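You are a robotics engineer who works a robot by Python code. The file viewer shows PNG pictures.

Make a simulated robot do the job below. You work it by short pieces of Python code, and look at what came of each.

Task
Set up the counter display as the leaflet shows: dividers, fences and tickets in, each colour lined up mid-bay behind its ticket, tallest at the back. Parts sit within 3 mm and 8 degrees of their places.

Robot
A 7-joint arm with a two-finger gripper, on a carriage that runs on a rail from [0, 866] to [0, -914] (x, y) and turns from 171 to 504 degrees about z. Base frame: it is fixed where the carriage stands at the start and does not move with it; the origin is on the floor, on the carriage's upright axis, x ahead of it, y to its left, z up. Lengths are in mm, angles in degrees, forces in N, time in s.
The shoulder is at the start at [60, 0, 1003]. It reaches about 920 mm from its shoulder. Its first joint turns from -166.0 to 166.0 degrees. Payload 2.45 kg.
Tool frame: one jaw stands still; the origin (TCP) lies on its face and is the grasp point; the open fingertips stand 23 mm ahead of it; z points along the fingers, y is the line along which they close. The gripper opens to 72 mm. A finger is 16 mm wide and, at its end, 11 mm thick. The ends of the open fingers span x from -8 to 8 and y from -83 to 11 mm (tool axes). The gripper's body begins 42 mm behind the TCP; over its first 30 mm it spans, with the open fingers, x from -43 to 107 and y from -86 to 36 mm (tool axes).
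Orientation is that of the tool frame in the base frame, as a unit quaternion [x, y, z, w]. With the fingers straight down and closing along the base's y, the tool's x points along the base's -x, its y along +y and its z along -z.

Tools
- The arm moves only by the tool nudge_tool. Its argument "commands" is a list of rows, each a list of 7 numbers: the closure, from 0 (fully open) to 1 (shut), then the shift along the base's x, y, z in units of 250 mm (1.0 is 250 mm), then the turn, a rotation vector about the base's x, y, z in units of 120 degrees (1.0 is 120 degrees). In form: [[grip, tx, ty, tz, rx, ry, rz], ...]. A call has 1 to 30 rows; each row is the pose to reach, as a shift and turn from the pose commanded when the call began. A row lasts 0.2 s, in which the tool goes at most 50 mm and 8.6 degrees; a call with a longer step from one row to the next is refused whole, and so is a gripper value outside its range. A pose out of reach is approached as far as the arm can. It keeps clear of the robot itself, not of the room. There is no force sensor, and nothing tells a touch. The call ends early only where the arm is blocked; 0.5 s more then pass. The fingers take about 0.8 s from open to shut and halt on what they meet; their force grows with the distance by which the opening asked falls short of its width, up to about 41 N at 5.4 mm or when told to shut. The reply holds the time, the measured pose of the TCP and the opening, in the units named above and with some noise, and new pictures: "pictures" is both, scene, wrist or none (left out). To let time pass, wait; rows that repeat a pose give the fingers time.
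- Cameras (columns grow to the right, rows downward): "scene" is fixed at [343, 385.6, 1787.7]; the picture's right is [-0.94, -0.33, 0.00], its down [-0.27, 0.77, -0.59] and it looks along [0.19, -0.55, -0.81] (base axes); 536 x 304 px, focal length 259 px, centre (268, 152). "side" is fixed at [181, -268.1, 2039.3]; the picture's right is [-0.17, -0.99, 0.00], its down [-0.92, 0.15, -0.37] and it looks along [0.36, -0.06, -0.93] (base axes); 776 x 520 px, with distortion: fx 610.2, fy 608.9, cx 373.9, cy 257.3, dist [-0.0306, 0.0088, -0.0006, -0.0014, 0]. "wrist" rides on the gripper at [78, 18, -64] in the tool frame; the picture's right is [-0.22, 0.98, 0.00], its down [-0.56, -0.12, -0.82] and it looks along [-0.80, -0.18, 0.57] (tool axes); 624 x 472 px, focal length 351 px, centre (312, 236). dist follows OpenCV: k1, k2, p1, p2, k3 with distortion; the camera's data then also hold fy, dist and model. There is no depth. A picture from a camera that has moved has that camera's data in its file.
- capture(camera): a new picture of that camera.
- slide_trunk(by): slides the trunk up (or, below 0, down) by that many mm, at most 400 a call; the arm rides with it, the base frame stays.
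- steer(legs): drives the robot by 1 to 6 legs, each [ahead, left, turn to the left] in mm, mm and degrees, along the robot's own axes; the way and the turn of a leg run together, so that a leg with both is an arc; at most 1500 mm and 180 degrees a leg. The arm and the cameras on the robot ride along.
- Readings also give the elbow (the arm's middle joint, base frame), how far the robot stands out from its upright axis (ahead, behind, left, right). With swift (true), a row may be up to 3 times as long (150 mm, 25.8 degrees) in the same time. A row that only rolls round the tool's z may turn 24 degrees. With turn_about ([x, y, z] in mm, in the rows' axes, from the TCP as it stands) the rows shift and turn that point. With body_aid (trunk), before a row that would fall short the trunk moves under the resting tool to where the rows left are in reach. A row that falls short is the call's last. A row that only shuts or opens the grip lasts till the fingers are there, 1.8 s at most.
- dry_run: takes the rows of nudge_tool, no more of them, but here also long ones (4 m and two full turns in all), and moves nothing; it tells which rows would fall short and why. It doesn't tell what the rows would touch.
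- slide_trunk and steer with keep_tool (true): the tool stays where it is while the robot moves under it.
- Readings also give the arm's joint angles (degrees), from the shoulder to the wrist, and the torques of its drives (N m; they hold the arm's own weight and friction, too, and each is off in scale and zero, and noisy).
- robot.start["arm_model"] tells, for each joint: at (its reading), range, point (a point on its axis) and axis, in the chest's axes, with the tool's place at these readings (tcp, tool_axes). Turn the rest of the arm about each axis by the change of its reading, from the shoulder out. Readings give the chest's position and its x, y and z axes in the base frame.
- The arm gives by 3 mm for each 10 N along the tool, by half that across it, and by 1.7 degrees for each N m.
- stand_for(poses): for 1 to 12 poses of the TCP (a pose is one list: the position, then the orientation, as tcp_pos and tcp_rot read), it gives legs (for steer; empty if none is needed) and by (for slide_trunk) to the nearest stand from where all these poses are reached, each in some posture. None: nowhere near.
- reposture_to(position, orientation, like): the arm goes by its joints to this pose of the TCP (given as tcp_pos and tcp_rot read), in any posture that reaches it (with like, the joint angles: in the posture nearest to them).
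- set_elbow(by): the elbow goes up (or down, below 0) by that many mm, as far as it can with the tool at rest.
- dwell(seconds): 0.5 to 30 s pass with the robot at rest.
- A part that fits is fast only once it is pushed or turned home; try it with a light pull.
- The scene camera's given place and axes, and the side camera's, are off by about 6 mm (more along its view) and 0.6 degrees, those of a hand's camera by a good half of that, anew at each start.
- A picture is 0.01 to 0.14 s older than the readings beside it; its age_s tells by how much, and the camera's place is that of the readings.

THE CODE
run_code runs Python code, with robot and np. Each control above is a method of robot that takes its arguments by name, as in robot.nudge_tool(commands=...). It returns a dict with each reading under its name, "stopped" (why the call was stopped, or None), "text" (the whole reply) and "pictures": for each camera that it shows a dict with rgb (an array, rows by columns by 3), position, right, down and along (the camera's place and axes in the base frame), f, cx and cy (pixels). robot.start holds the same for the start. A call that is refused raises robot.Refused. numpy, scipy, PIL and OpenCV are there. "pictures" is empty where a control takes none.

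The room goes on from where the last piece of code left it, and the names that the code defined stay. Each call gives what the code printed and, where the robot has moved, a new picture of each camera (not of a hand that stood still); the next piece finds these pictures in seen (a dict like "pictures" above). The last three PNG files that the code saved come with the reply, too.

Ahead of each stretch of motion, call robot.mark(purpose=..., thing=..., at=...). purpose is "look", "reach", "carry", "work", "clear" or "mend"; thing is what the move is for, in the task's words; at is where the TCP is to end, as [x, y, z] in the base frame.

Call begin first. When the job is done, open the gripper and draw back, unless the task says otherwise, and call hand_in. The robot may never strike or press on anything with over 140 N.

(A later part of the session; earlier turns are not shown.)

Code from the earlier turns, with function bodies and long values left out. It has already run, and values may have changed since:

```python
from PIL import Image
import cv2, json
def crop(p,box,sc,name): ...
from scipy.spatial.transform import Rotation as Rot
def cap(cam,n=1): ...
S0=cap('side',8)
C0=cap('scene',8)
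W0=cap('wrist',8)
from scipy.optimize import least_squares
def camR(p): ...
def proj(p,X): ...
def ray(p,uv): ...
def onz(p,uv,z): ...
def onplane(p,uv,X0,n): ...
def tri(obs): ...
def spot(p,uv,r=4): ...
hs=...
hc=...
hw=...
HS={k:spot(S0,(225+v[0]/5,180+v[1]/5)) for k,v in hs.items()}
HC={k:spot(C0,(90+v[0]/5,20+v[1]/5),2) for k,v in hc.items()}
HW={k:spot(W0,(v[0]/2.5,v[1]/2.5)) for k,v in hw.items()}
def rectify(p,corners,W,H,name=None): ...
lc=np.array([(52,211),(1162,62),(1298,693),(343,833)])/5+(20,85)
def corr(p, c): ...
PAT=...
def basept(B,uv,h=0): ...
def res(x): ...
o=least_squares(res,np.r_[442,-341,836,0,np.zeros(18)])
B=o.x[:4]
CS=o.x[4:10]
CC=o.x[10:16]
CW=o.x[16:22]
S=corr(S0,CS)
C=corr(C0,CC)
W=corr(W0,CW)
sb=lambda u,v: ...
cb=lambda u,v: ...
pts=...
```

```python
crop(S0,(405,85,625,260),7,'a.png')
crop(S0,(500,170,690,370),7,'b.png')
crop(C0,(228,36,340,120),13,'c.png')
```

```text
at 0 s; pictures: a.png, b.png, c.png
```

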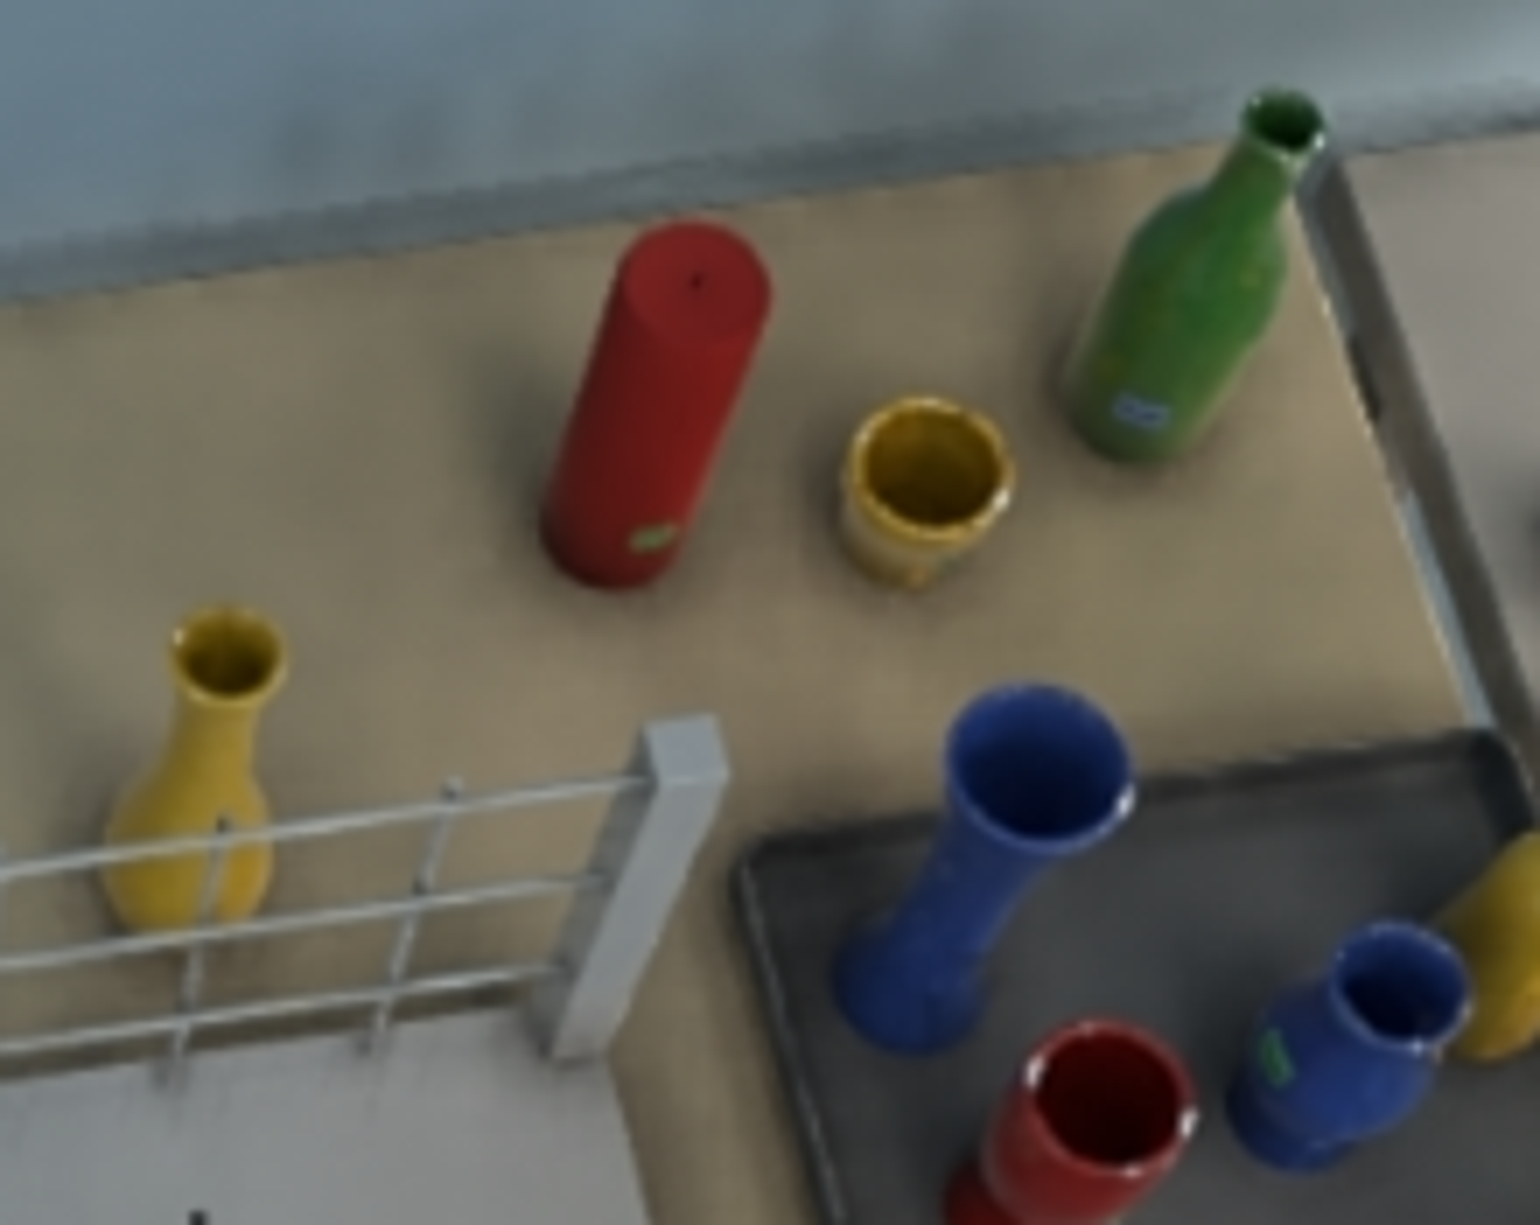

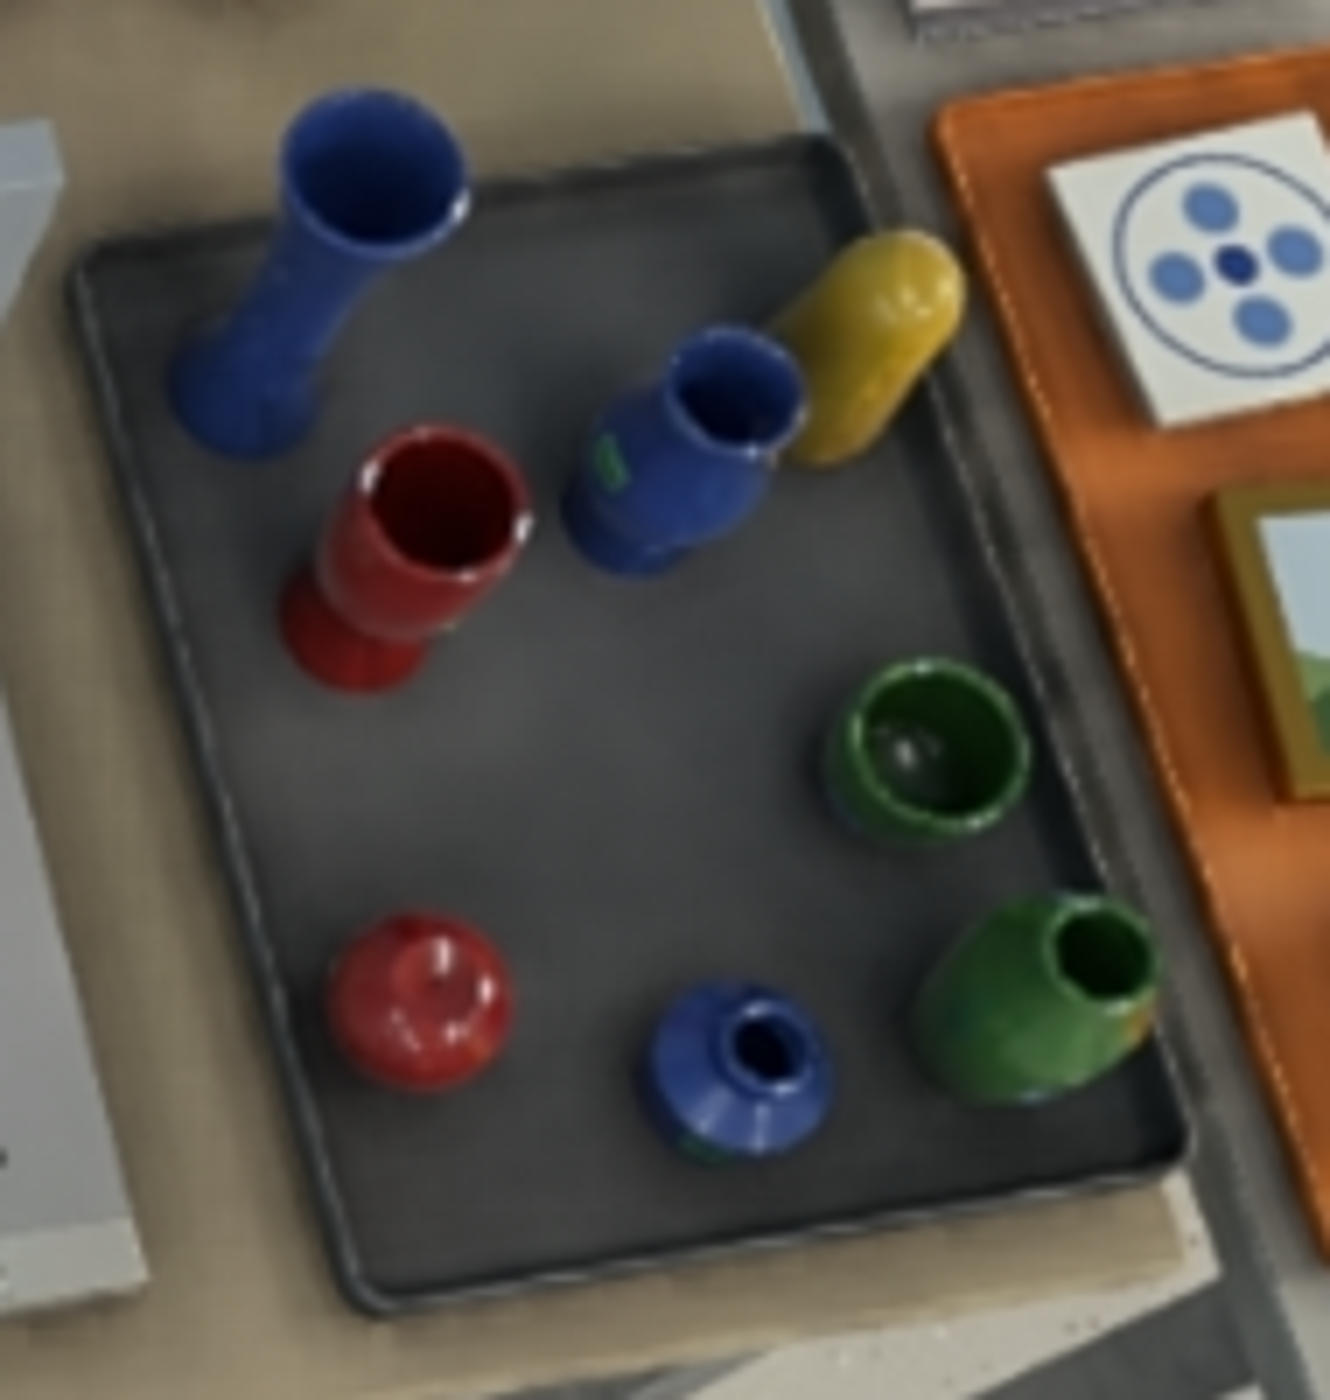

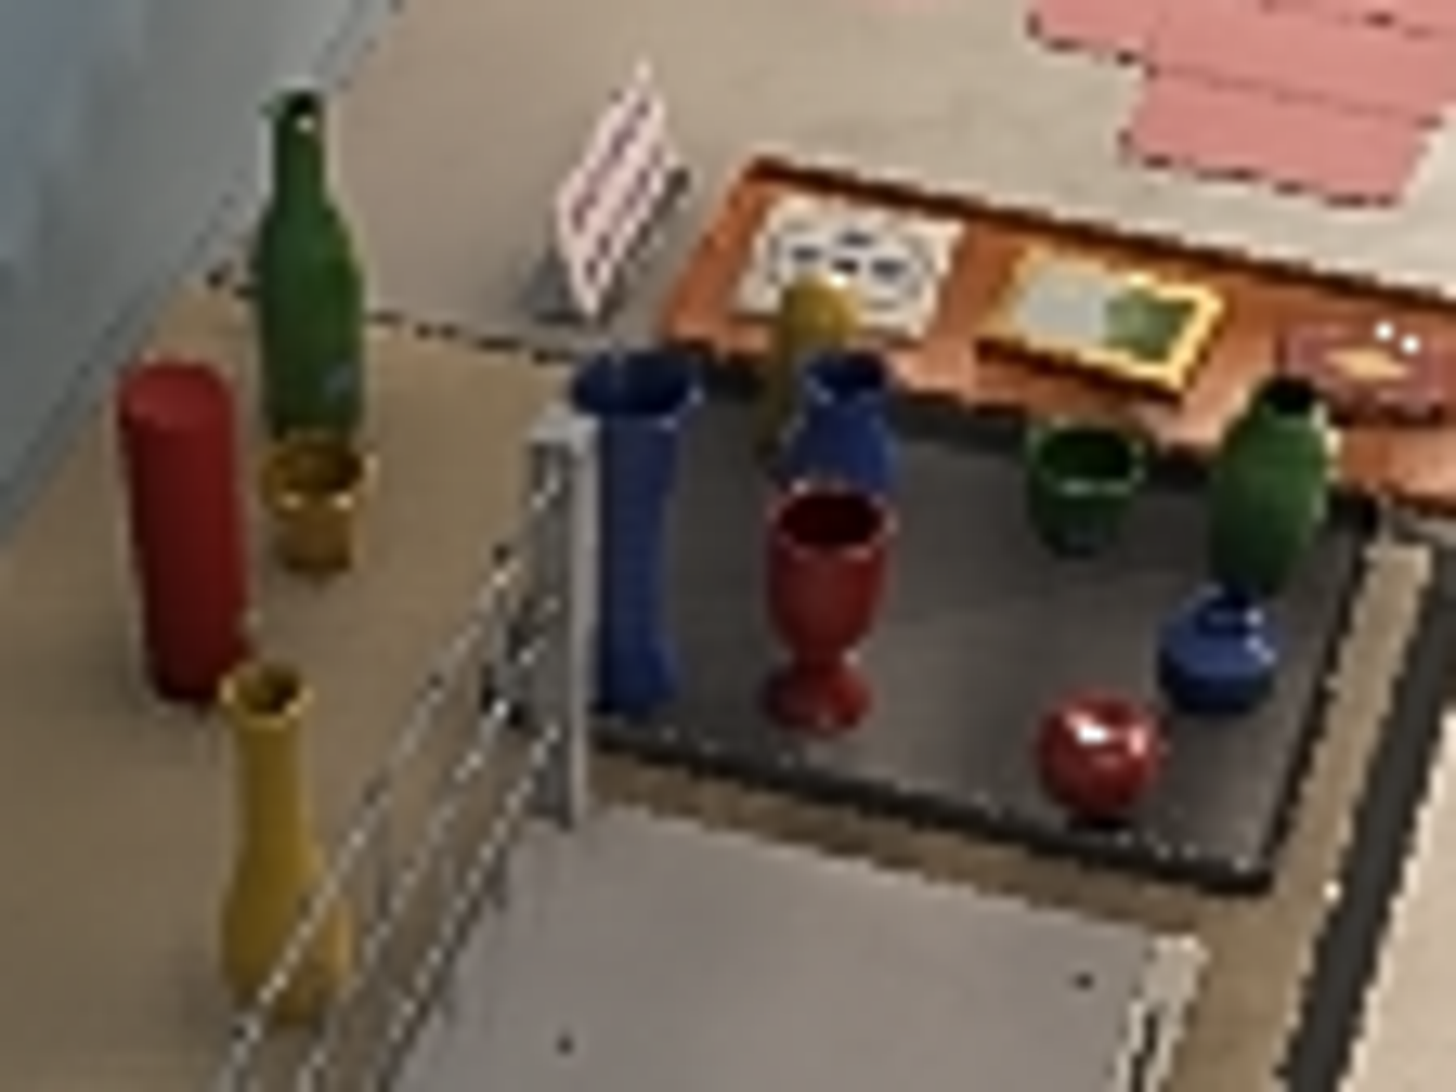

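```python
sa=lambda u,v:np.array([405+u/7,85+v/7]); s2=lambda u,v:np.array([500+u/7,170+v/7]); c2=lambda u,v:np.array([228+u/13,36+v/13]); w2=lambda u,v:np.array([u/2.5,v/2.5])
G={'G1':[(S,sa(1284,123)),(C,c2(298,108)),(W,w2(473,865))],
'R1':[(S,sa(696,283)),(C,c2(175,395))],
'Y1':[(S,sa(228,655)),(C,c2(266,690))],
'B1':[(S,sa(1040,768)),(C,c2(637,385)),(W,w2(501,763))],
'Y3':[(S,sa(931,470)),(C,c2(317,468)),(W,w2(563,728))],
'R2':[(S,s2(447,502)),(C,c2(832,517)),(W,w2(441,647))],
'B2':[(S,s2(735,391)),(C,c2(848,378)),(W,w2(343,676))],
'Y2':[(S,s2(920,270)),(C,c2(820,295))],
'G2':[(S,s2(1103,953)),(C,c2(1288,393)),(W,w2(76,535))],
'G3':[(S,s2(938,745)),(C,c2(1087,455))],
'B3':[(S,s2(766,1048)),(C,c2(1225,603))],
'R3':[(S,s2(437,980)),(C,c2(1100,720)),(W,w2(384,473))],
'postR':[(S,sa(685,747)),(C,c2(562,425)),(W,w2(637,830))],
}
for k,o_ in G.items(): print(k,*tri(o_))
s3=lambda u,v:np.array([225+u/5,180+v/5])
for k,uv in dict(FL=(184,1075),FR=(1480,862),BL=(130,460),BR=(1333,280),s1a=(291,1032),s1b=(443,1007),s2a=(606,982),s2b=(757,957),s3a=(917,932),s3b=(1068,907),s4a=(1226,882),s4b=(1374,857),g=(731,342)).items(): print(k,onz(S,s3(*uv),B[2]))
print(tri([(S,sa(610,525)),(C,c2(198,665))]))
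```

```text
G1 [ 878.97 -846.72  963.77] [-0.26  0.04 -0.25 -0.22 -0.3  -0.03]
R1 [ 860.62 -661.18  948.43] [ 0.01  0.11 -0.23 -0.16]
Y1 [ 751.59 -492.88  960.64] [ 0.    0.02 -0.04 -0.03]
B1 [ 680.59 -715.42  956.39] [-0.39 -0.02 -0.25  0.2  -0.45  0.08]
Y3 [ 841.84 -755.04  847.29] [-0.25  0.11 -0.4   0.28 -0.43  0.17]
R2 [ 598.42 -730.45  900.46] [-0.19 -0.01 -0.18  0.32 -0.26  0.09]
B2 [ 618.71 -824.4   901.42] [-0.2  -0.01 -0.21 -0.02 -0.21 -0.  ]
Y2 [ 653.4  -899.61  887.27] [ 0.01  0.17 -0.4  -0.25]
G2 [ 434.82 -877.77  898.07] [0.26 0.13 0.16 0.38 0.16 0.13]
G3 [ 516.5  -875.25  850.04] [-0.   -0.05  0.11  0.07]
B3 [ 435.12 -796.12  849.36] [-0.   -0.16  0.38  0.22]
R3 [ 470.31 -706.32  850.72] [ 0.02 -0.03  0.08 -0.08  0.04 -0.03]
postR [ 672.29 -596.43 1020.52] [-0.03  0.06 -0.23  0.54 -0.17  0.18]
FL [401.55 -83.85 837.86]
FR [ 401.24 -604.33  837.86]
BL [661.2  -86.11 837.86]
BR [ 659.8  -605.18  837.86]
s1a [ 411.5  -126.92  837.86]
s1b [ 411.62 -186.99  837.86]
s2a [ 411.   -251.67  837.86]
s2b [ 411.11 -312.04  837.86]
s3a [ 410.59 -376.31  837.86]
s3b [ 410.61 -437.48  837.86]
s4a [ 410.14 -501.85  837.86]
s4b [ 410.28 -562.74  837.86]
g [ 673.34 -344.27  837.86]
(array([ 860.46, -660.11,  808.03]), array([-0.  , -0.04,  0.08,  0.05]))
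at 0 s; pictures: none, as the robot has not moved
```

```python
from scipy.spatial.transform import Slerp
RD=Rot.from_quat([0,1,0,0])
def ori(yaw=0,pitch=0,roll=0):
    # pitch>0: fingers lean forward (along heading yaw)
    return Rot.from_euler('z',yaw,degrees=True)*Rot.from_euler('y',-pitch,degrees=True)*Rot.from_euler('x',roll,degrees=True)*RD
CMD={'p':np.array([200.8,-386.0,1164.0]),'R':RD,'gap':72.}
LOG=[]
def plan(wps,v=200,acc=500,blend=40,vend=None,w=36):
    # wps: list of (pos,Rot or None,gap or None[,speed]); returns rows of (p,R,gap)
    P=[CMD['p']];Rs=[CMD['R']];Gs=[CMD['gap']];V=[]
    for wp in wps:
        wp=list(wp)+[None]*(4-len(wp))
        P.append(np.array(wp[0],float));Rs.append(wp[1] if wp[1] is not None else Rs[-1]);Gs.append(wp[2] if wp[2] is not None else Gs[-1]);V.append(wp[3] or v)
    n=len(P)-1
    L=np.array([max(np.linalg.norm(P[i+1]-P[i]),np.degrees((Rs[i+1]*Rs[i].inv()).magnitude())*.5,1e-3) for i in range(n)])
    cs=np.r_[0,np.cumsum(L)]
    ss=np.unique(np.r_[np.linspace(0,cs[-1],1500),cs])
    X=np.array([np.interp(ss,cs,np.array(P)[:,k]) for k in range(3)]).T
    for i in range(1,n):
        b=min(blend,L[i-1]*.5,L[i]*.5); m=np.abs(ss-cs[i])<b
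        t=((ss[m]-cs[i]+b)/(2*b))[:,None]
        A=P[i]+(P[i-1]-P[i])*b/L[i-1];Cc=P[i]+(P[i+1]-P[i])*b/L[i]
        X[m]=(1-t)**2*A+2*t*(1-t)*P[i]+t*t*Cc
    sl=Slerp(cs,Rot.concatenate(Rs)); RR=sl(np.clip(ss,0,cs[-1]))
    seg=np.clip(np.searchsorted(cs,ss,side='right')-1,0,n-1)
    vm=np.array([min(V[i],w*L[i]/max(np.degrees((Rs[i+1]*Rs[i].inv()).magnitude()),1e-6)) for i in range(n)])[seg]
    vm[0]=0;vm[-1]=0;ds=np.diff(ss)
    for i in range(1,len(ss)): vm[i]=min(vm[i],np.sqrt(vm[i-1]**2+2*acc*ds[i-1]))
    for i in range(len(ss)-2,-1,-1): vm[i]=min(vm[i],np.sqrt(vm[i+1]**2+2*acc*ds[i]))
    T=np.r_[0,np.cumsum(ds/np.maximum((vm[1:]+vm[:-1])/2,1e-9))]
    N=max(1,int(np.ceil(T[-1]/.2))); sq=np.interp(np.arange(1,N+1)/N*T[-1],T,ss)
    return [(np.array([np.interp(q,ss,X[:,k]) for k in range(3)]),sl(min(q,cs[-1])),float(np.interp(q,cs,Gs))) for q in sq]
def torows(rows):
    return [[float(np.clip(1-g/72,0,1))]+list(map(float,(p-CMD['p'])/250))+list(map(float,np.degrees((R*CMD['R'].inv()).as_rotvec())/120)) for p,R,g in rows]
def show(r):
    Rm=Rot.from_quat(r['tcp_rot'])
    print('t',r['time_s'],'tcp',r['tcp_pos'],'err',np.array(r['tcp_pos'])-CMD['p'],'rot err',np.degrees((Rm*CMD['R'].inv()).as_rotvec()),'gap',r['finger_gap'],'stopped',r['stopped'])
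    print('   q',r['joint angles'],'tau',r['joint torques'],'elbow',r['elbow'])
def run(rows,**kw):
    global LAST
    for i in range(0,len(rows),30):
        ch=rows[i:i+30]
        r=robot.nudge_tool(commands=torows(ch),**kw)
        CMD.update(p=ch[-1][0].copy(),R=ch[-1][1],gap=ch[-1][2]); LAST=r
        LOG.append((dict(CMD),{k:v for k,v in r.items() if k!='pictures'}))
        if r['stopped'] or 'short' in r['text']: print('!!',r['text']); break
    show(r); return r
def go(wps,**kw): return run(plan(wps,**kw))
def grip(gap): return run([(CMD['p'],CMD['R'],gap)])
def dry(poses):
    r=robot.dry_run(commands=torows([(np.array(p,float),R,CMD['gap']) for p,R in poses])); print(r['text'])
WP={}
def look(name,n=4):
    p=cap('wrist',n); p['cmd']=dict(CMD); p['rd']={k:v for k,v in LAST.items() if k!='pictures'}; WP[name]=p; return p
dry([((400,-160,1060),ori(3)),((606,60,900),ori(7)),((557,-469,890),ori(0)),((443,-469,890),ori(-90)),((410,-532,870),ori(-90))])
```

```text
every row is in reach
at 0 s; pictures: scene, wrist, side
```

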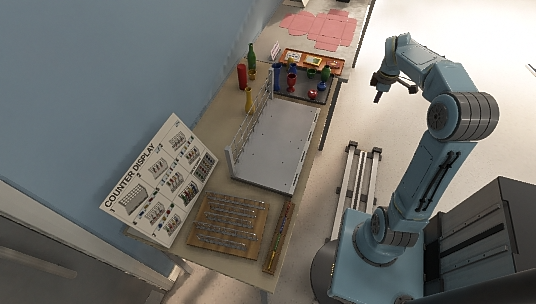

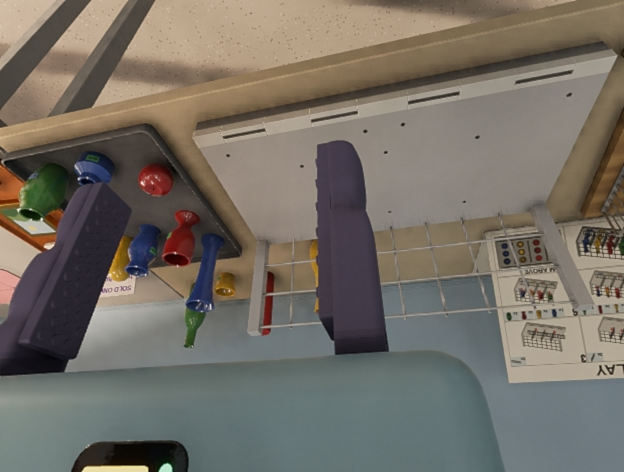

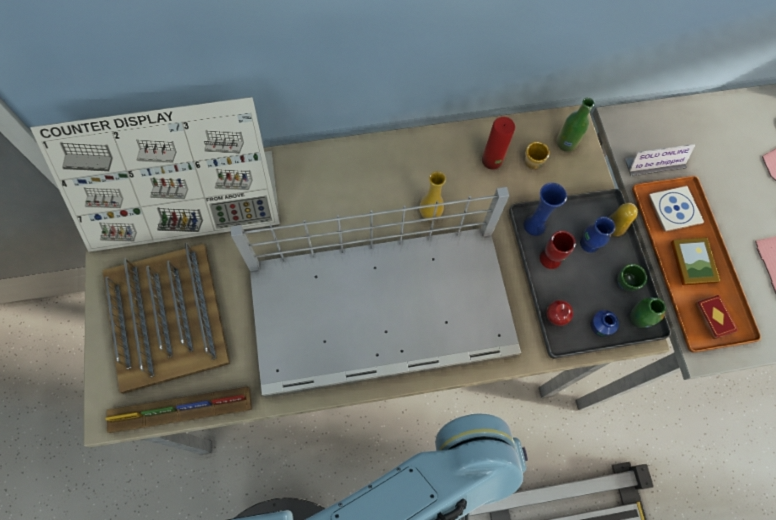

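```python
robot.mark(purpose='reach',thing='first divider',at=[608,66,885])
r=go([((385,-130,1030),ori(4),30)],v=220)
p=look('a1'); crop(p,(0,0,624,400),2.5,'a.png')
```

```text
t 3.8 tcp [385.8, -128.8, 1031.3] err [0.8 1.2 1.3] rot err [-0.35  0.1   0.13] gap 30.5 stopped None
   q [46.1, 7.4, 26.7, 125.7, -19.7, 55.8, -35.2] tau [-0.14, -11.92, 0.42, -6.61, 0.0, -0.12, -0.03] elbow [134.7, -49.3, 1401.1]
at 4 s; pictures: scene, wrist, side, a.png
```

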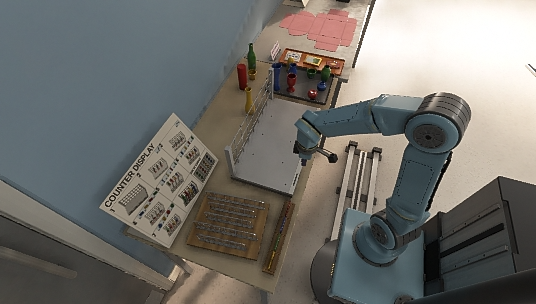

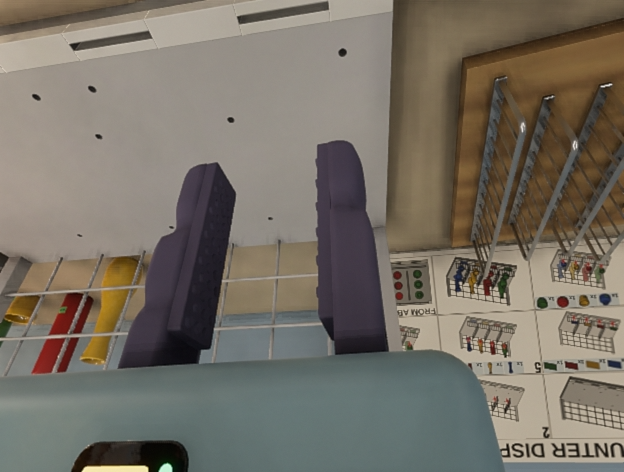

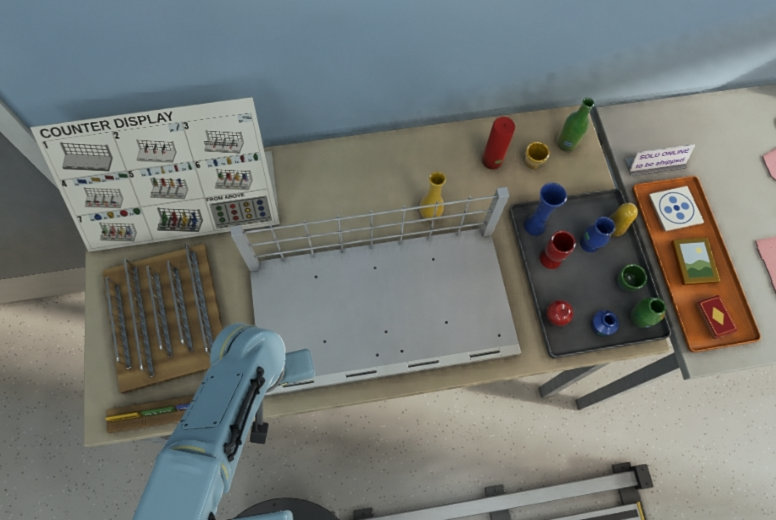

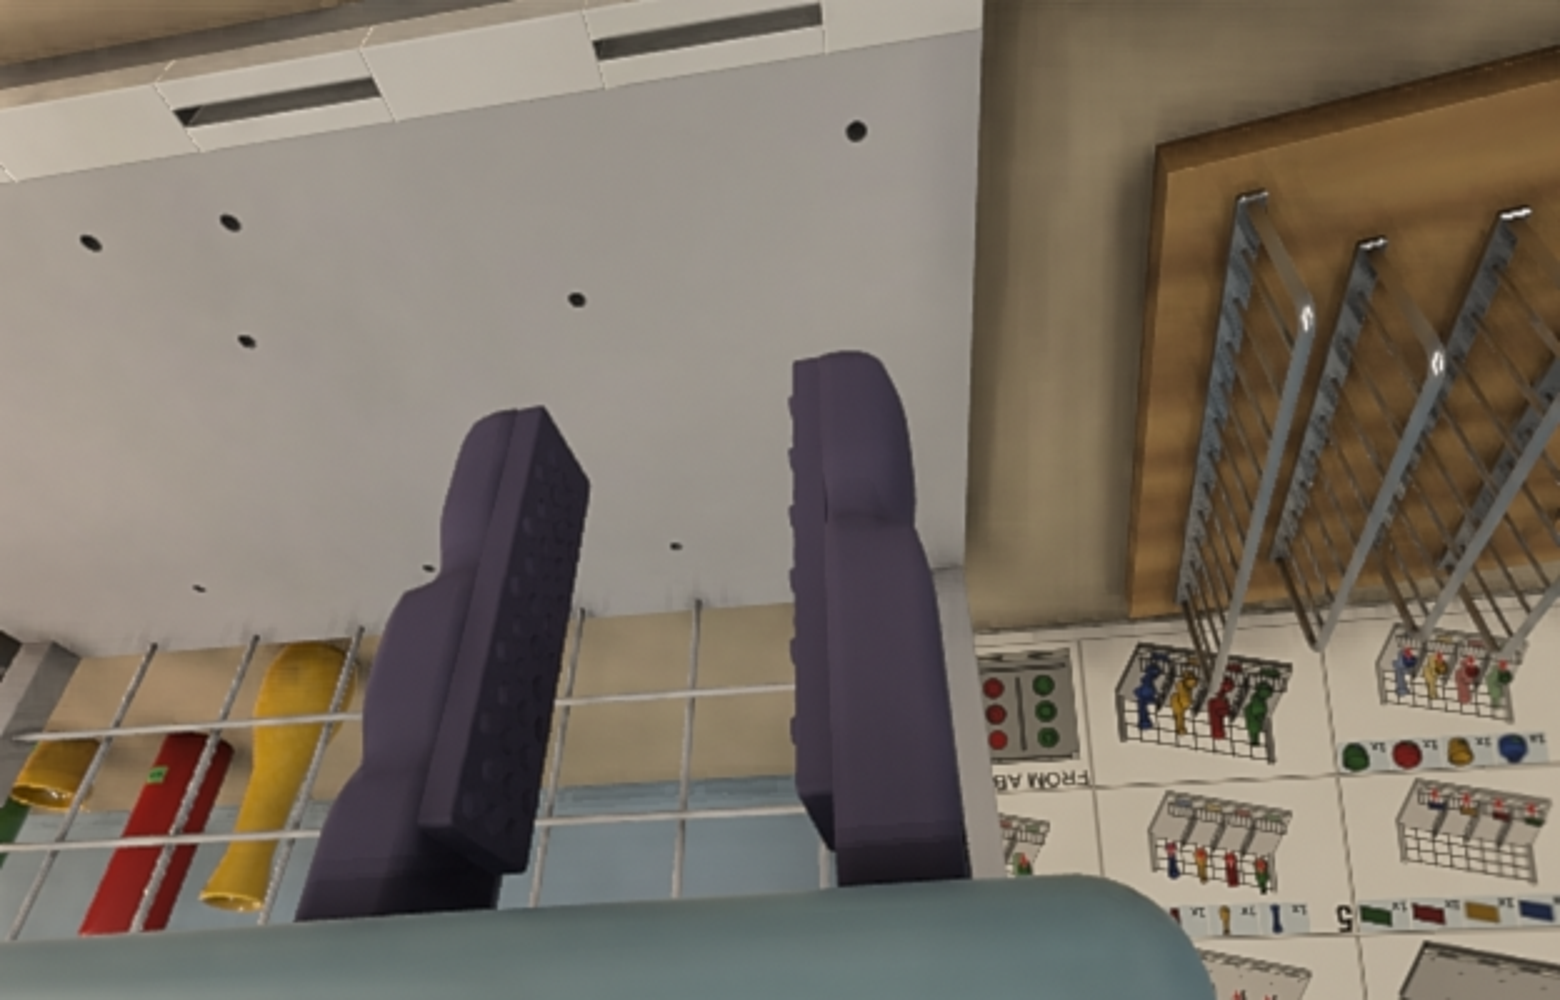

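```python
p=WP['a1']
crop(p,(450,50,624,300),6,'a.png')
print(p['position'],p['right'],p['along'])
Rm=Rot.from_quat(p['rd']['tcp_rot']).as_matrix()
print(Rm.T@(p['position']-p['rd']['tcp_pos']), (camR(p)@Rm).round(4).tolist())
Rm=Rot.from_quat(robot.start['tcp_rot']).as_matrix()
print(Rm.T@(W0['position']-robot.start['tcp_pos']), (camR(W0)@Rm).round(4).tolist())
q=corr(p,CW)
for k in PAT:
    u=proj(q,basept(B,PAT[k]))[0]
    if 6<u[0]<618 and 6<u[1]<466: print(k,u,spot(p,u,7)-u)
```

```text
[ 306.2 -117.1 1094.4] [ 0.14  0.99 -0.01] [ 0.81 -0.12 -0.58]
[ 78.69  17.03 -63.03] [[-0.2159, 0.9764, -0.0006], [-0.5612, -0.1246, -0.8182], [-0.799, -0.1763, 0.5749]]
[ 79.4   16.93 -64.67] [[-0.2177, 0.976, 0.0012], [-0.5593, -0.1238, -0.8197], [-0.7999, -0.1791, 0.5728]]
bL [270.01 219.34] [ 0.26 -0.76]
bM [171.52 227.82] [2.89 3.58]
bR [ 79.89 235.72] [-0.21 -0.17]
fL [230.66 121.68] [ 0.16 -1.73]
fM [ 99.23 137.93] [-0.53 -1.37]
F1 [341.68  54.07] [ 0.91 -1.59]
F2 [91.85 89.77] [ 0.26 -0.63]
F3 [36.19 97.72] [ 0.12 -0.51]
at 4 s; pictures: a.png
```

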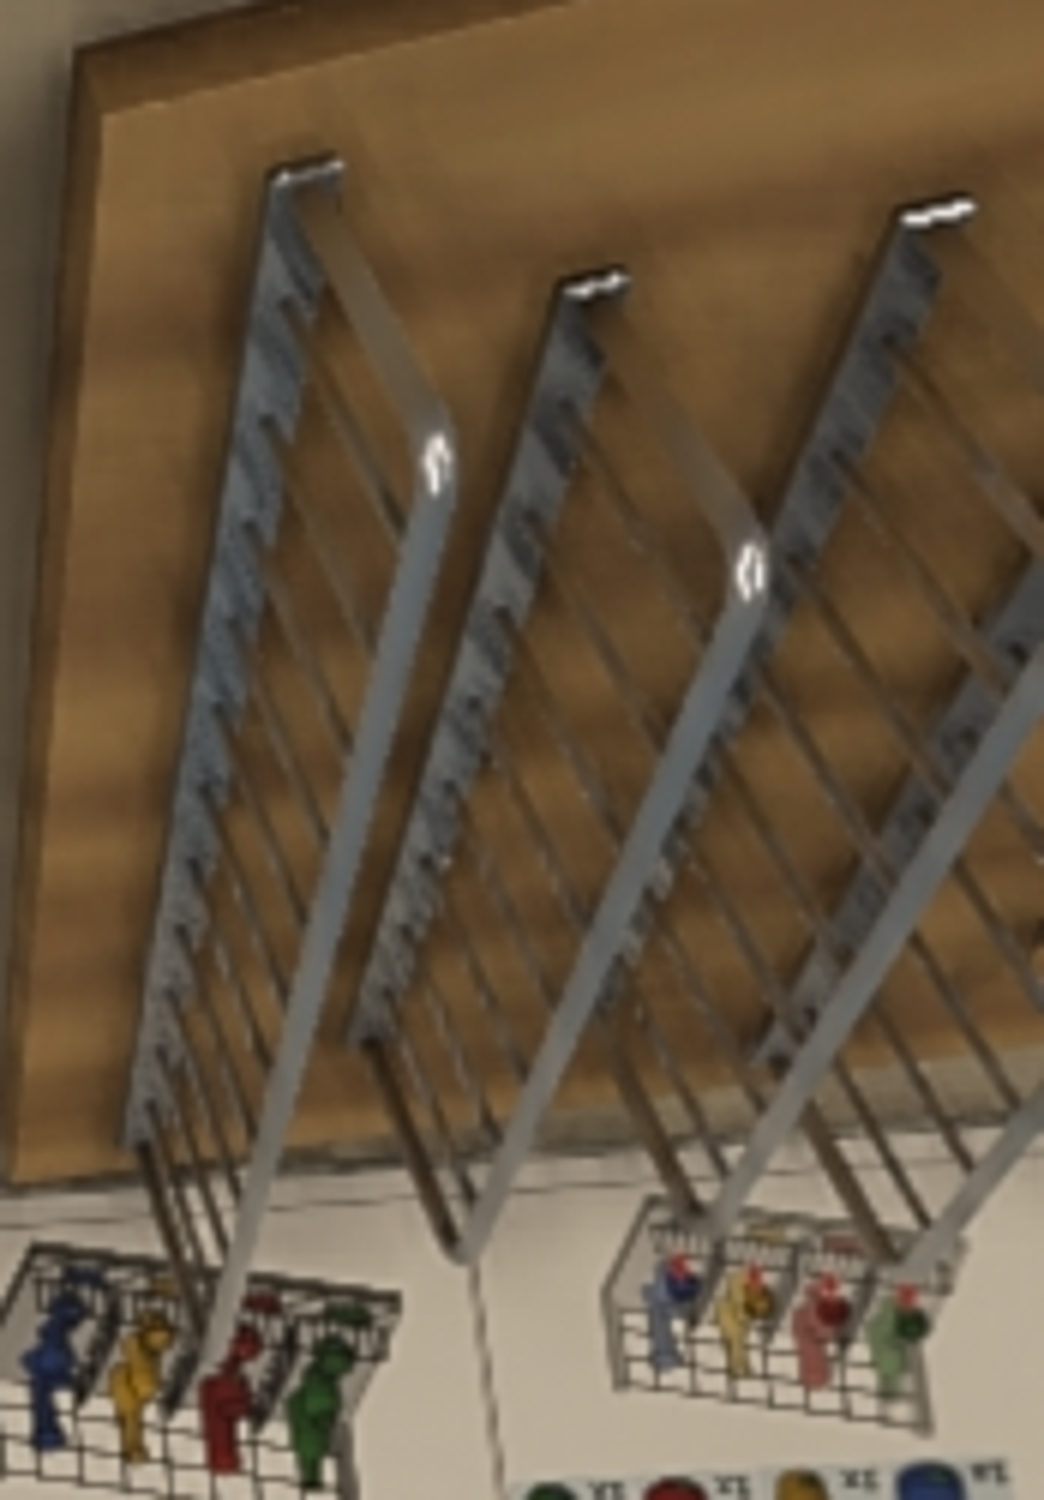

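```python
r=go([((478,0,985),ori(7),22)],v=200)
p=look('a2'); crop(p,(0,0,624,400),2.5,'a.png')
```

```text
t 7.6 tcp [478.4, -0.2, 984.9] err [ 0.4 -0.2 -0.1] rot err [-0.23 -0.01  0.11] gap 22.4 stopped None
   q [25.6, 21.4, 31.9, 117.6, -30.0, 52.7, -5.0] tau [-0.16, -16.08, 2.05, -6.63, -0.18, 0.12, -0.06] elbow [229.2, -56.5, 1367.9]
at 8 s; pictures: scene, wrist, side, a.png
```

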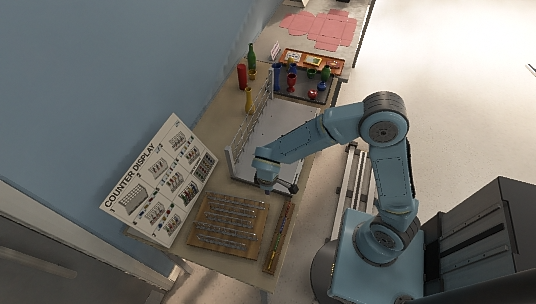

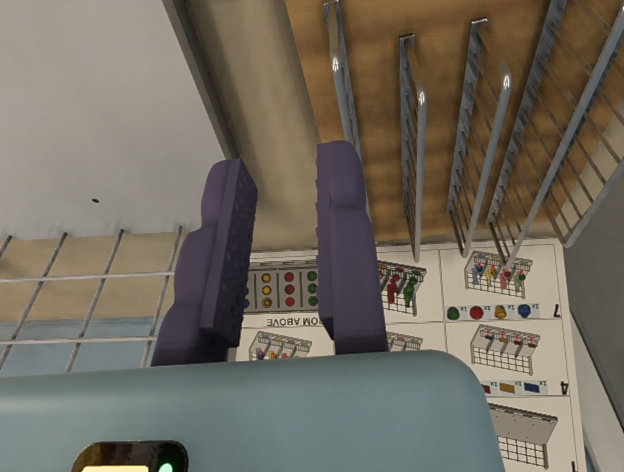

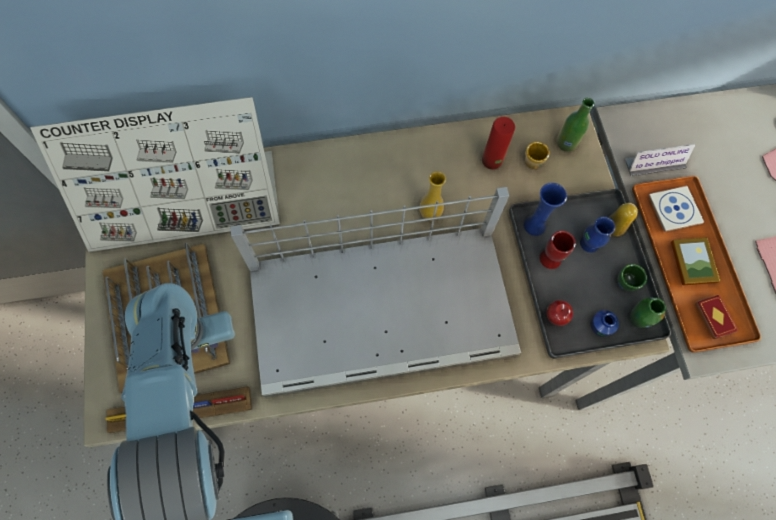

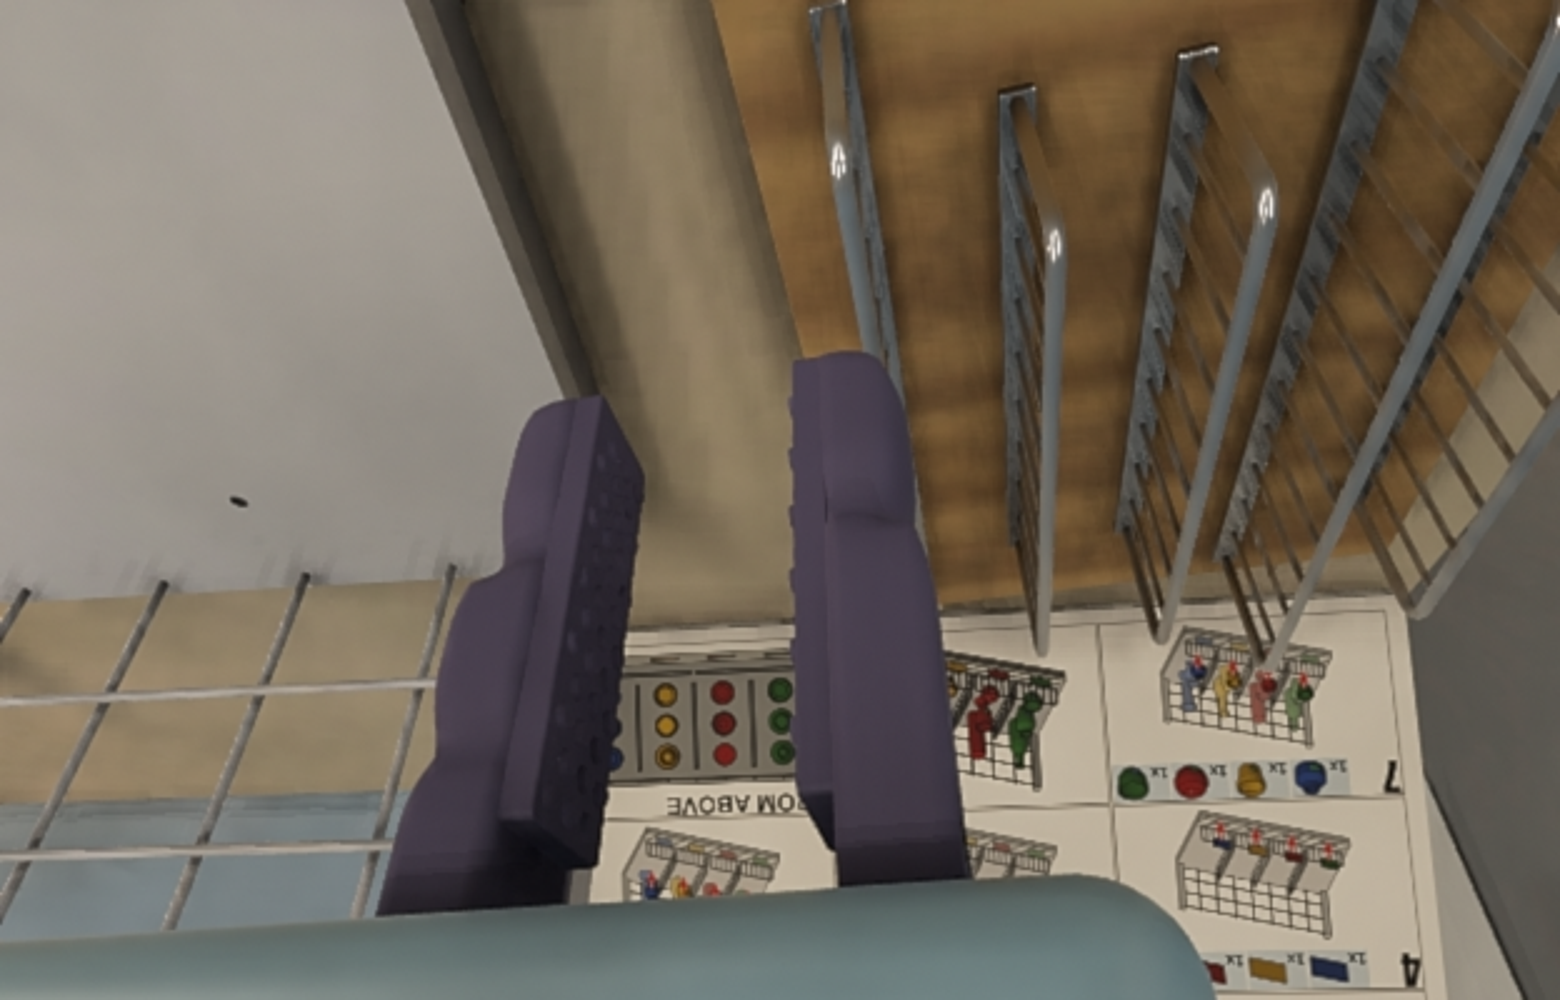

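```python
def grid(p,box,sc,name,step=10,pts=None,lines=None,gain=1.0):
    a=(p['rgb'] if isinstance(p,dict) else p)
    a=np.clip(a.astype(float)*gain,0,255).astype(np.uint8)
    im=np.array(Image.fromarray(a).crop(box).resize((int((box[2]-box[0])*sc),int((box[3]-box[1])*sc)),Image.BICUBIC))
    if step:
        for u in range(-(-box[0]//step)*step,box[2],step):
            x=int((u-box[0])*sc); cv2.line(im,(x,0),(x,8),(0,255,255),1); cv2.putText(im,str(u),(x-12,22),0,.4,(0,255,255),1)
        for v in range(-(-box[1]//step)*step,box[3],step):
            y=int((v-box[1])*sc); cv2.line(im,(0,y),(8,y),(0,255,255),1); cv2.putText(im,str(v),(10,y+4),0,.4,(0,255,255),1)
    f=lambda q:(int(round((q[0]-box[0])*sc*16-8)),int(round((q[1]-box[1])*sc*16-8)))
    for q in (pts if pts is not None else []): cv2.circle(im,f(q),2*16,(0,255,0),-1,cv2.LINE_AA,4)
    for l in (lines or []):
        l=np.clip(l,-3000,3000)
        for i in range(len(l)-1): cv2.line(im,f(l[i]),f(l[i+1]),(0,255,0),1,cv2.LINE_AA,4)
    Image.fromarray(im).save(name)
grid(WP['a2'],(310,0,530,130),7,'a.png',gain=1.3)
grid(WP['a2'],(385,180,595,280),7,'b.png',gain=1.3)
```

```text
at 8 s; pictures: a.png, b.png
```

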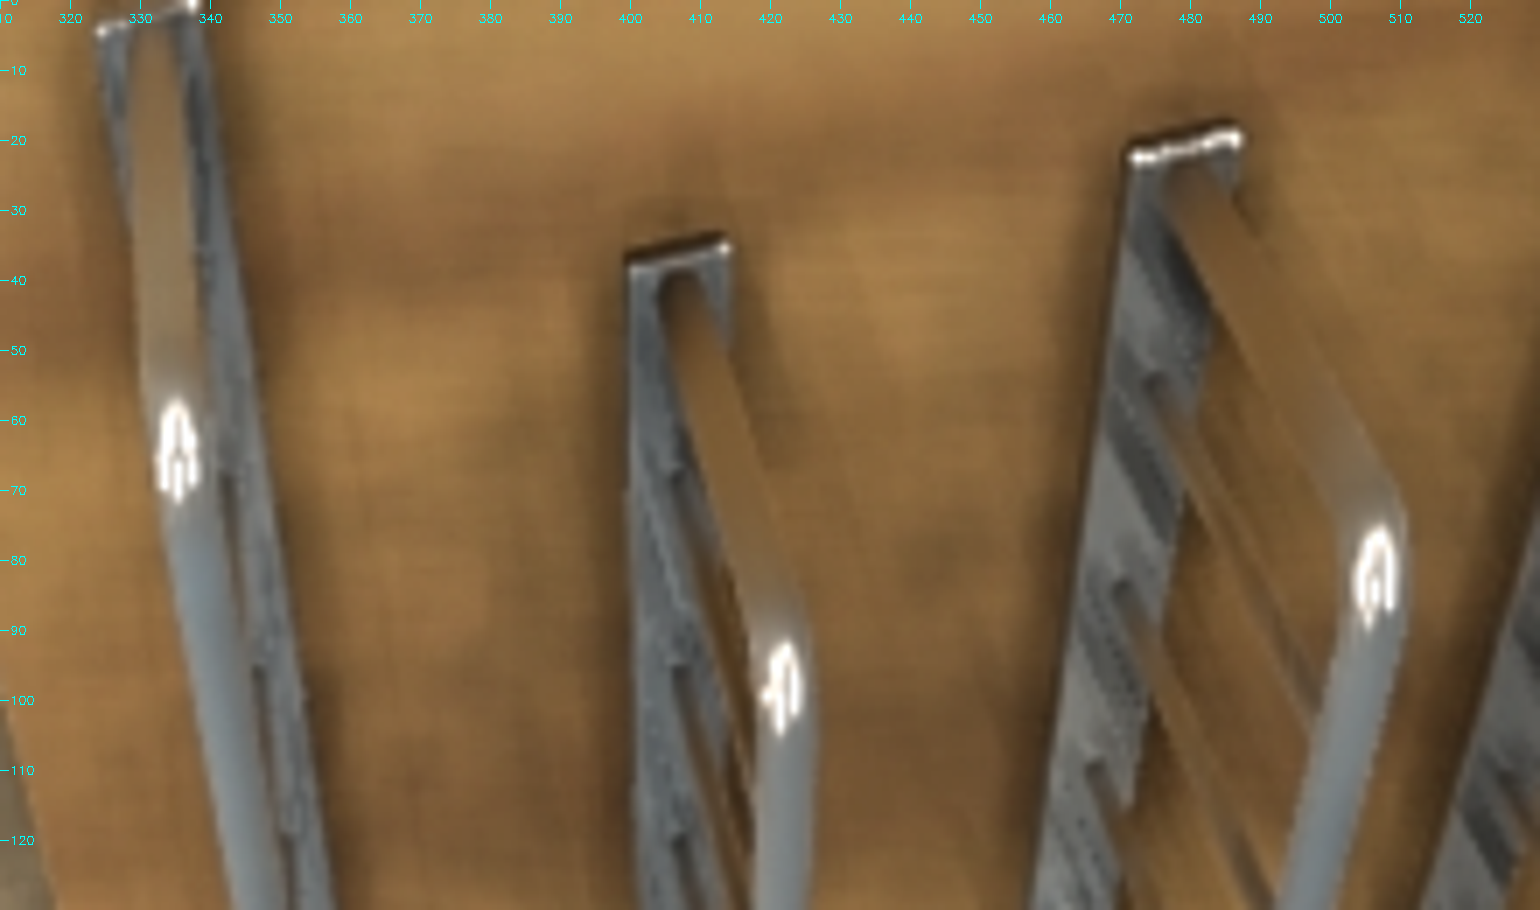

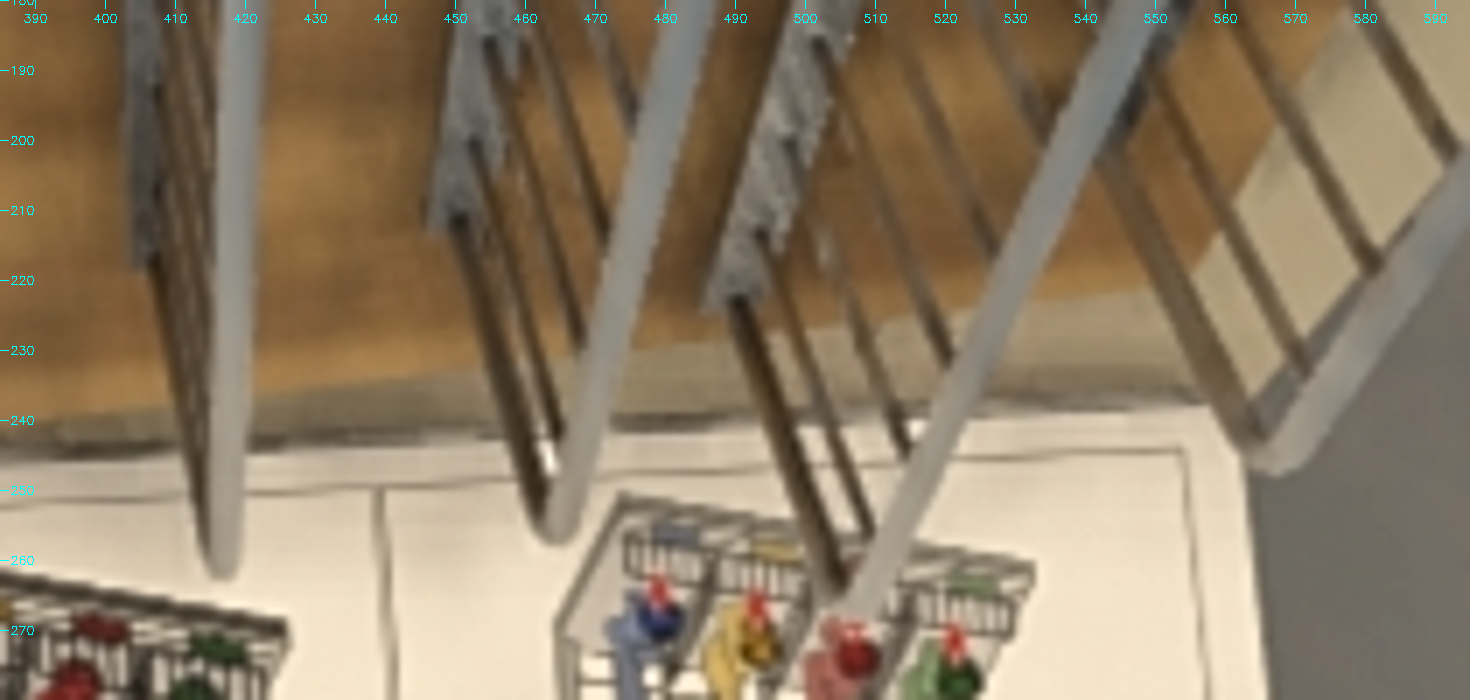

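```python
MP=np.array([78.3,17.5,-64.]); MR=np.array([[-0.2168,0.9762,0.0],[-0.5603,-0.1244,-0.819],[-0.7996,-0.1776,0.5737]]); u_,_,vt_=np.linalg.svd(MR); MR=u_@vt_
W0['rd']=robot.start; W0['cmd']={'p':np.array([200.8,-386.0,1164.0]),'R':RD}; WP['w0']=W0
def handpose(p):
    Rc=Rot.from_matrix(camR(p).T@MR); Rt=Rot.from_quat(p['rd']['tcp_rot'])
    R=Rot.concatenate([Rc,Rt]).mean()
    return (np.array(p['position'])-R.apply(MP)+np.array(p['rd']['tcp_pos']))/2,R
def wcam(p,cw,d=np.zeros(6),pose=None):
    if pose is None:
        if 'hp' not in p: p['hp']=handpose(p)
        pose=p['hp']
    t,R=pose; t=t+d[:3]; R=Rot.from_rotvec(np.radians(d[3:]))*R
    q=dict(p); q['position']=t+R.apply(MP); q['right'],q['down'],q['along']=R.apply(MR); q['hand']=(t,R)
    return corr(q,cw)
OBS=[] # (view,name,uv,sigma)
for k in HS: OBS.append(('S',k,HS[k],.15))
for k in HC: OBS.append(('C',k,HC[k],.3))
for k in HW: OBS.append(('w0',k,HW[k],.2))
def addholes(v,keys,r=7):
    q=wcam(WP[v],CW)
    for k in keys:
        u=proj(q,basept(B,PAT[k]))[0]; rr=r if np.isscalar(r) else r[keys.index(k)]
        s_=spot(WP[v],u,rr); print(v,k,s_,s_-u); OBS.append((v,k,s_,.2))
addholes('a1',['bL','bR','fL','fM','F1','F2','F3']); addholes('a2',['bL'])
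for k,d in {'d1ff':{'a2':(406.8,36.7),'a1':(549.3,97.5)},'d2ff':{'a2':(479.3,20.9),'a1':(606.2,85.5)},'f1ff':{'a2':(331,2.5),'a1':(501.3,78.7)},
 'd1pb':{'a2':(406.8,216.3),'a1':(511.8,223.7)},'d1tb':{'a2':(416.8,260),'a1':(527,258.3)},'f2pb':{'a2':(490.2,222.3),'a1':(579.5,226.5)},
 'd1tf':{'a2':(421.8,98),'a1':(575.2,145.3),'S':sb(611,744),'C':cb(807,346)},'f1tf':{'a2':(335.3,64.3),'a1':(522.7,127.2),'S':sb(779,800),'C':cb(912,246)}}.items():
    for v,uv in d.items(): OBS.append((v,k,np.array(uv,float),.8 if k[2]=='t' else .4))
def ba(verbose=True):
    global B,CS,CC,CW,S,C,V,PT,DV
    views=sorted({o[0] for o in OBS}-{'S','C'}); names=sorted({o[1] for o in OBS}-set(PAT))
    def cams(x):
        V={'S':corr(S0,x[4:10]),'C':corr(C0,x[10:16])}
        for i,v in enumerate(views): V[v]=wcam(WP[v],x[16:22],x[22+6*i:28+6*i])
        return V
    n0=22+6*len(views); x0=np.r_[B,CS,CC,CW,np.zeros(6*len(views))]; V0=cams(x0)
    x0=np.r_[x0,np.ravel([tri([(V0[o[0]],o[2]) for o in OBS if o[1]==n])[0] for n in names])]
    by={v:[o for o in OBS if o[0]==v] for v in V0}
    def f(x):
        V=cams(x); P={k:basept(x[:4],PAT[k]) for k in PAT}; P.update({n:x[n0+3*i:n0+3*i+3] for i,n in enumerate(names)}); r=[]
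        for v,os_ in by.items(): r.append(((proj(V[v],[P[o[1]] for o in os_])-np.array([o[2] for o in os_]))/np.array([o[3] for o in os_])[:,None]).ravel())
        r+=[x[4:10]/[4,4,7,.4,.4,.4],x[10:16]/[4,4,9,.4,.4,.4],x[16:22]/[2.5,2.5,3,.3,.3,.3],x[22:n0]/np.tile([.5,.5,.5,.1,.1,.1],len(views))]
        return np.concatenate(r)
    o=least_squares(f,x0); x=o.x; V=cams(x); B,CS,CC,CW=x[:4],x[4:10],x[10:16],x[16:22]; S,C=V['S'],V['C']
    PT={n:x[n0+3*i:n0+3*i+3] for i,n in enumerate(names)}; DV={v:x[22+6*i:28+6*i] for i,v in enumerate(views)}
    sd=np.sqrt(np.diag(np.linalg.inv(o.jac.T@o.jac)))
    print('B',B,sd[:4],'\nCW',CW,sd[16:22],'\nCS',CS,'CC',CC,'chi2',2*o.cost,len(o.fun)-len(x))
    if verbose:
        for v in DV: print(v,DV[v])
        for n in PT: print(n,PT[n])
    i=0
    for v,os_ in by.items():
        for ob in os_:
            if np.abs(o.fun[i:i+2]).max()>2.5: print('  big',v,ob[1],o.fun[i:i+2]*ob[3])
            i+=2
ba()
```

```text
a1 bL [270.27 218.58] [ 0.26 -0.1 ]
a1 bR [ 79.68 235.56] [-0.38  0.46]
a1 fL [230.82 119.95] [ 0.22 -0.95]
a1 fM [ 98.7  136.57] [-0.59 -0.64]
a1 F1 [342.6   52.48] [ 1.07 -0.69]
a1 F2 [92.12 89.13] [0.24 0.14]
a1 F3 [36.31 97.2 ] [0.03 0.24]
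a2 bL [ 95.56 200.82] [ 0.93 -1.4 ]
B [ 443.44 -343.19  837.71   -0.09] [2.46 2.27 2.46 0.11] 
CW [-1.51  1.13  2.99 -0.22 -0.18  0.14] [2.17 2.22 2.55 0.09 0.11 0.1 ] 
CS [ 0.7   1.83 -2.19  0.07 -0.13 -0.32] CC [  0.79   3.28 -16.21  -0.21  -0.16   0.01] chi2 98.11294691895169 84
a1 [ 0.05 -0.15 -0.4   0.08  0.06  0.05]
a2 [ 0.14  0.17  0.52  0.03 -0.11 -0.09]
w0 [-0.13 -0.08 -0.14 -0.1   0.04  0.02]
d1ff [514.3   53.13 825.12]
d1pb [689.88  73.17 830.59]
d1tb [691.66  75.19 880.5 ]
d1tf [519.55  53.7  880.27]
d2ff [509.07  94.64 825.59]
f1ff [490.74   7.89 825.1 ]
f1tf [496.4    8.3  879.92]
f2pb [714.58 163.1  826.25]
  big S fL [ 0.03 -0.39]
  big a1 fL [0.23 0.56]
  big a1 fM [0.57 0.55]
at 8 s; pictures: none, as the robot has not moved
```

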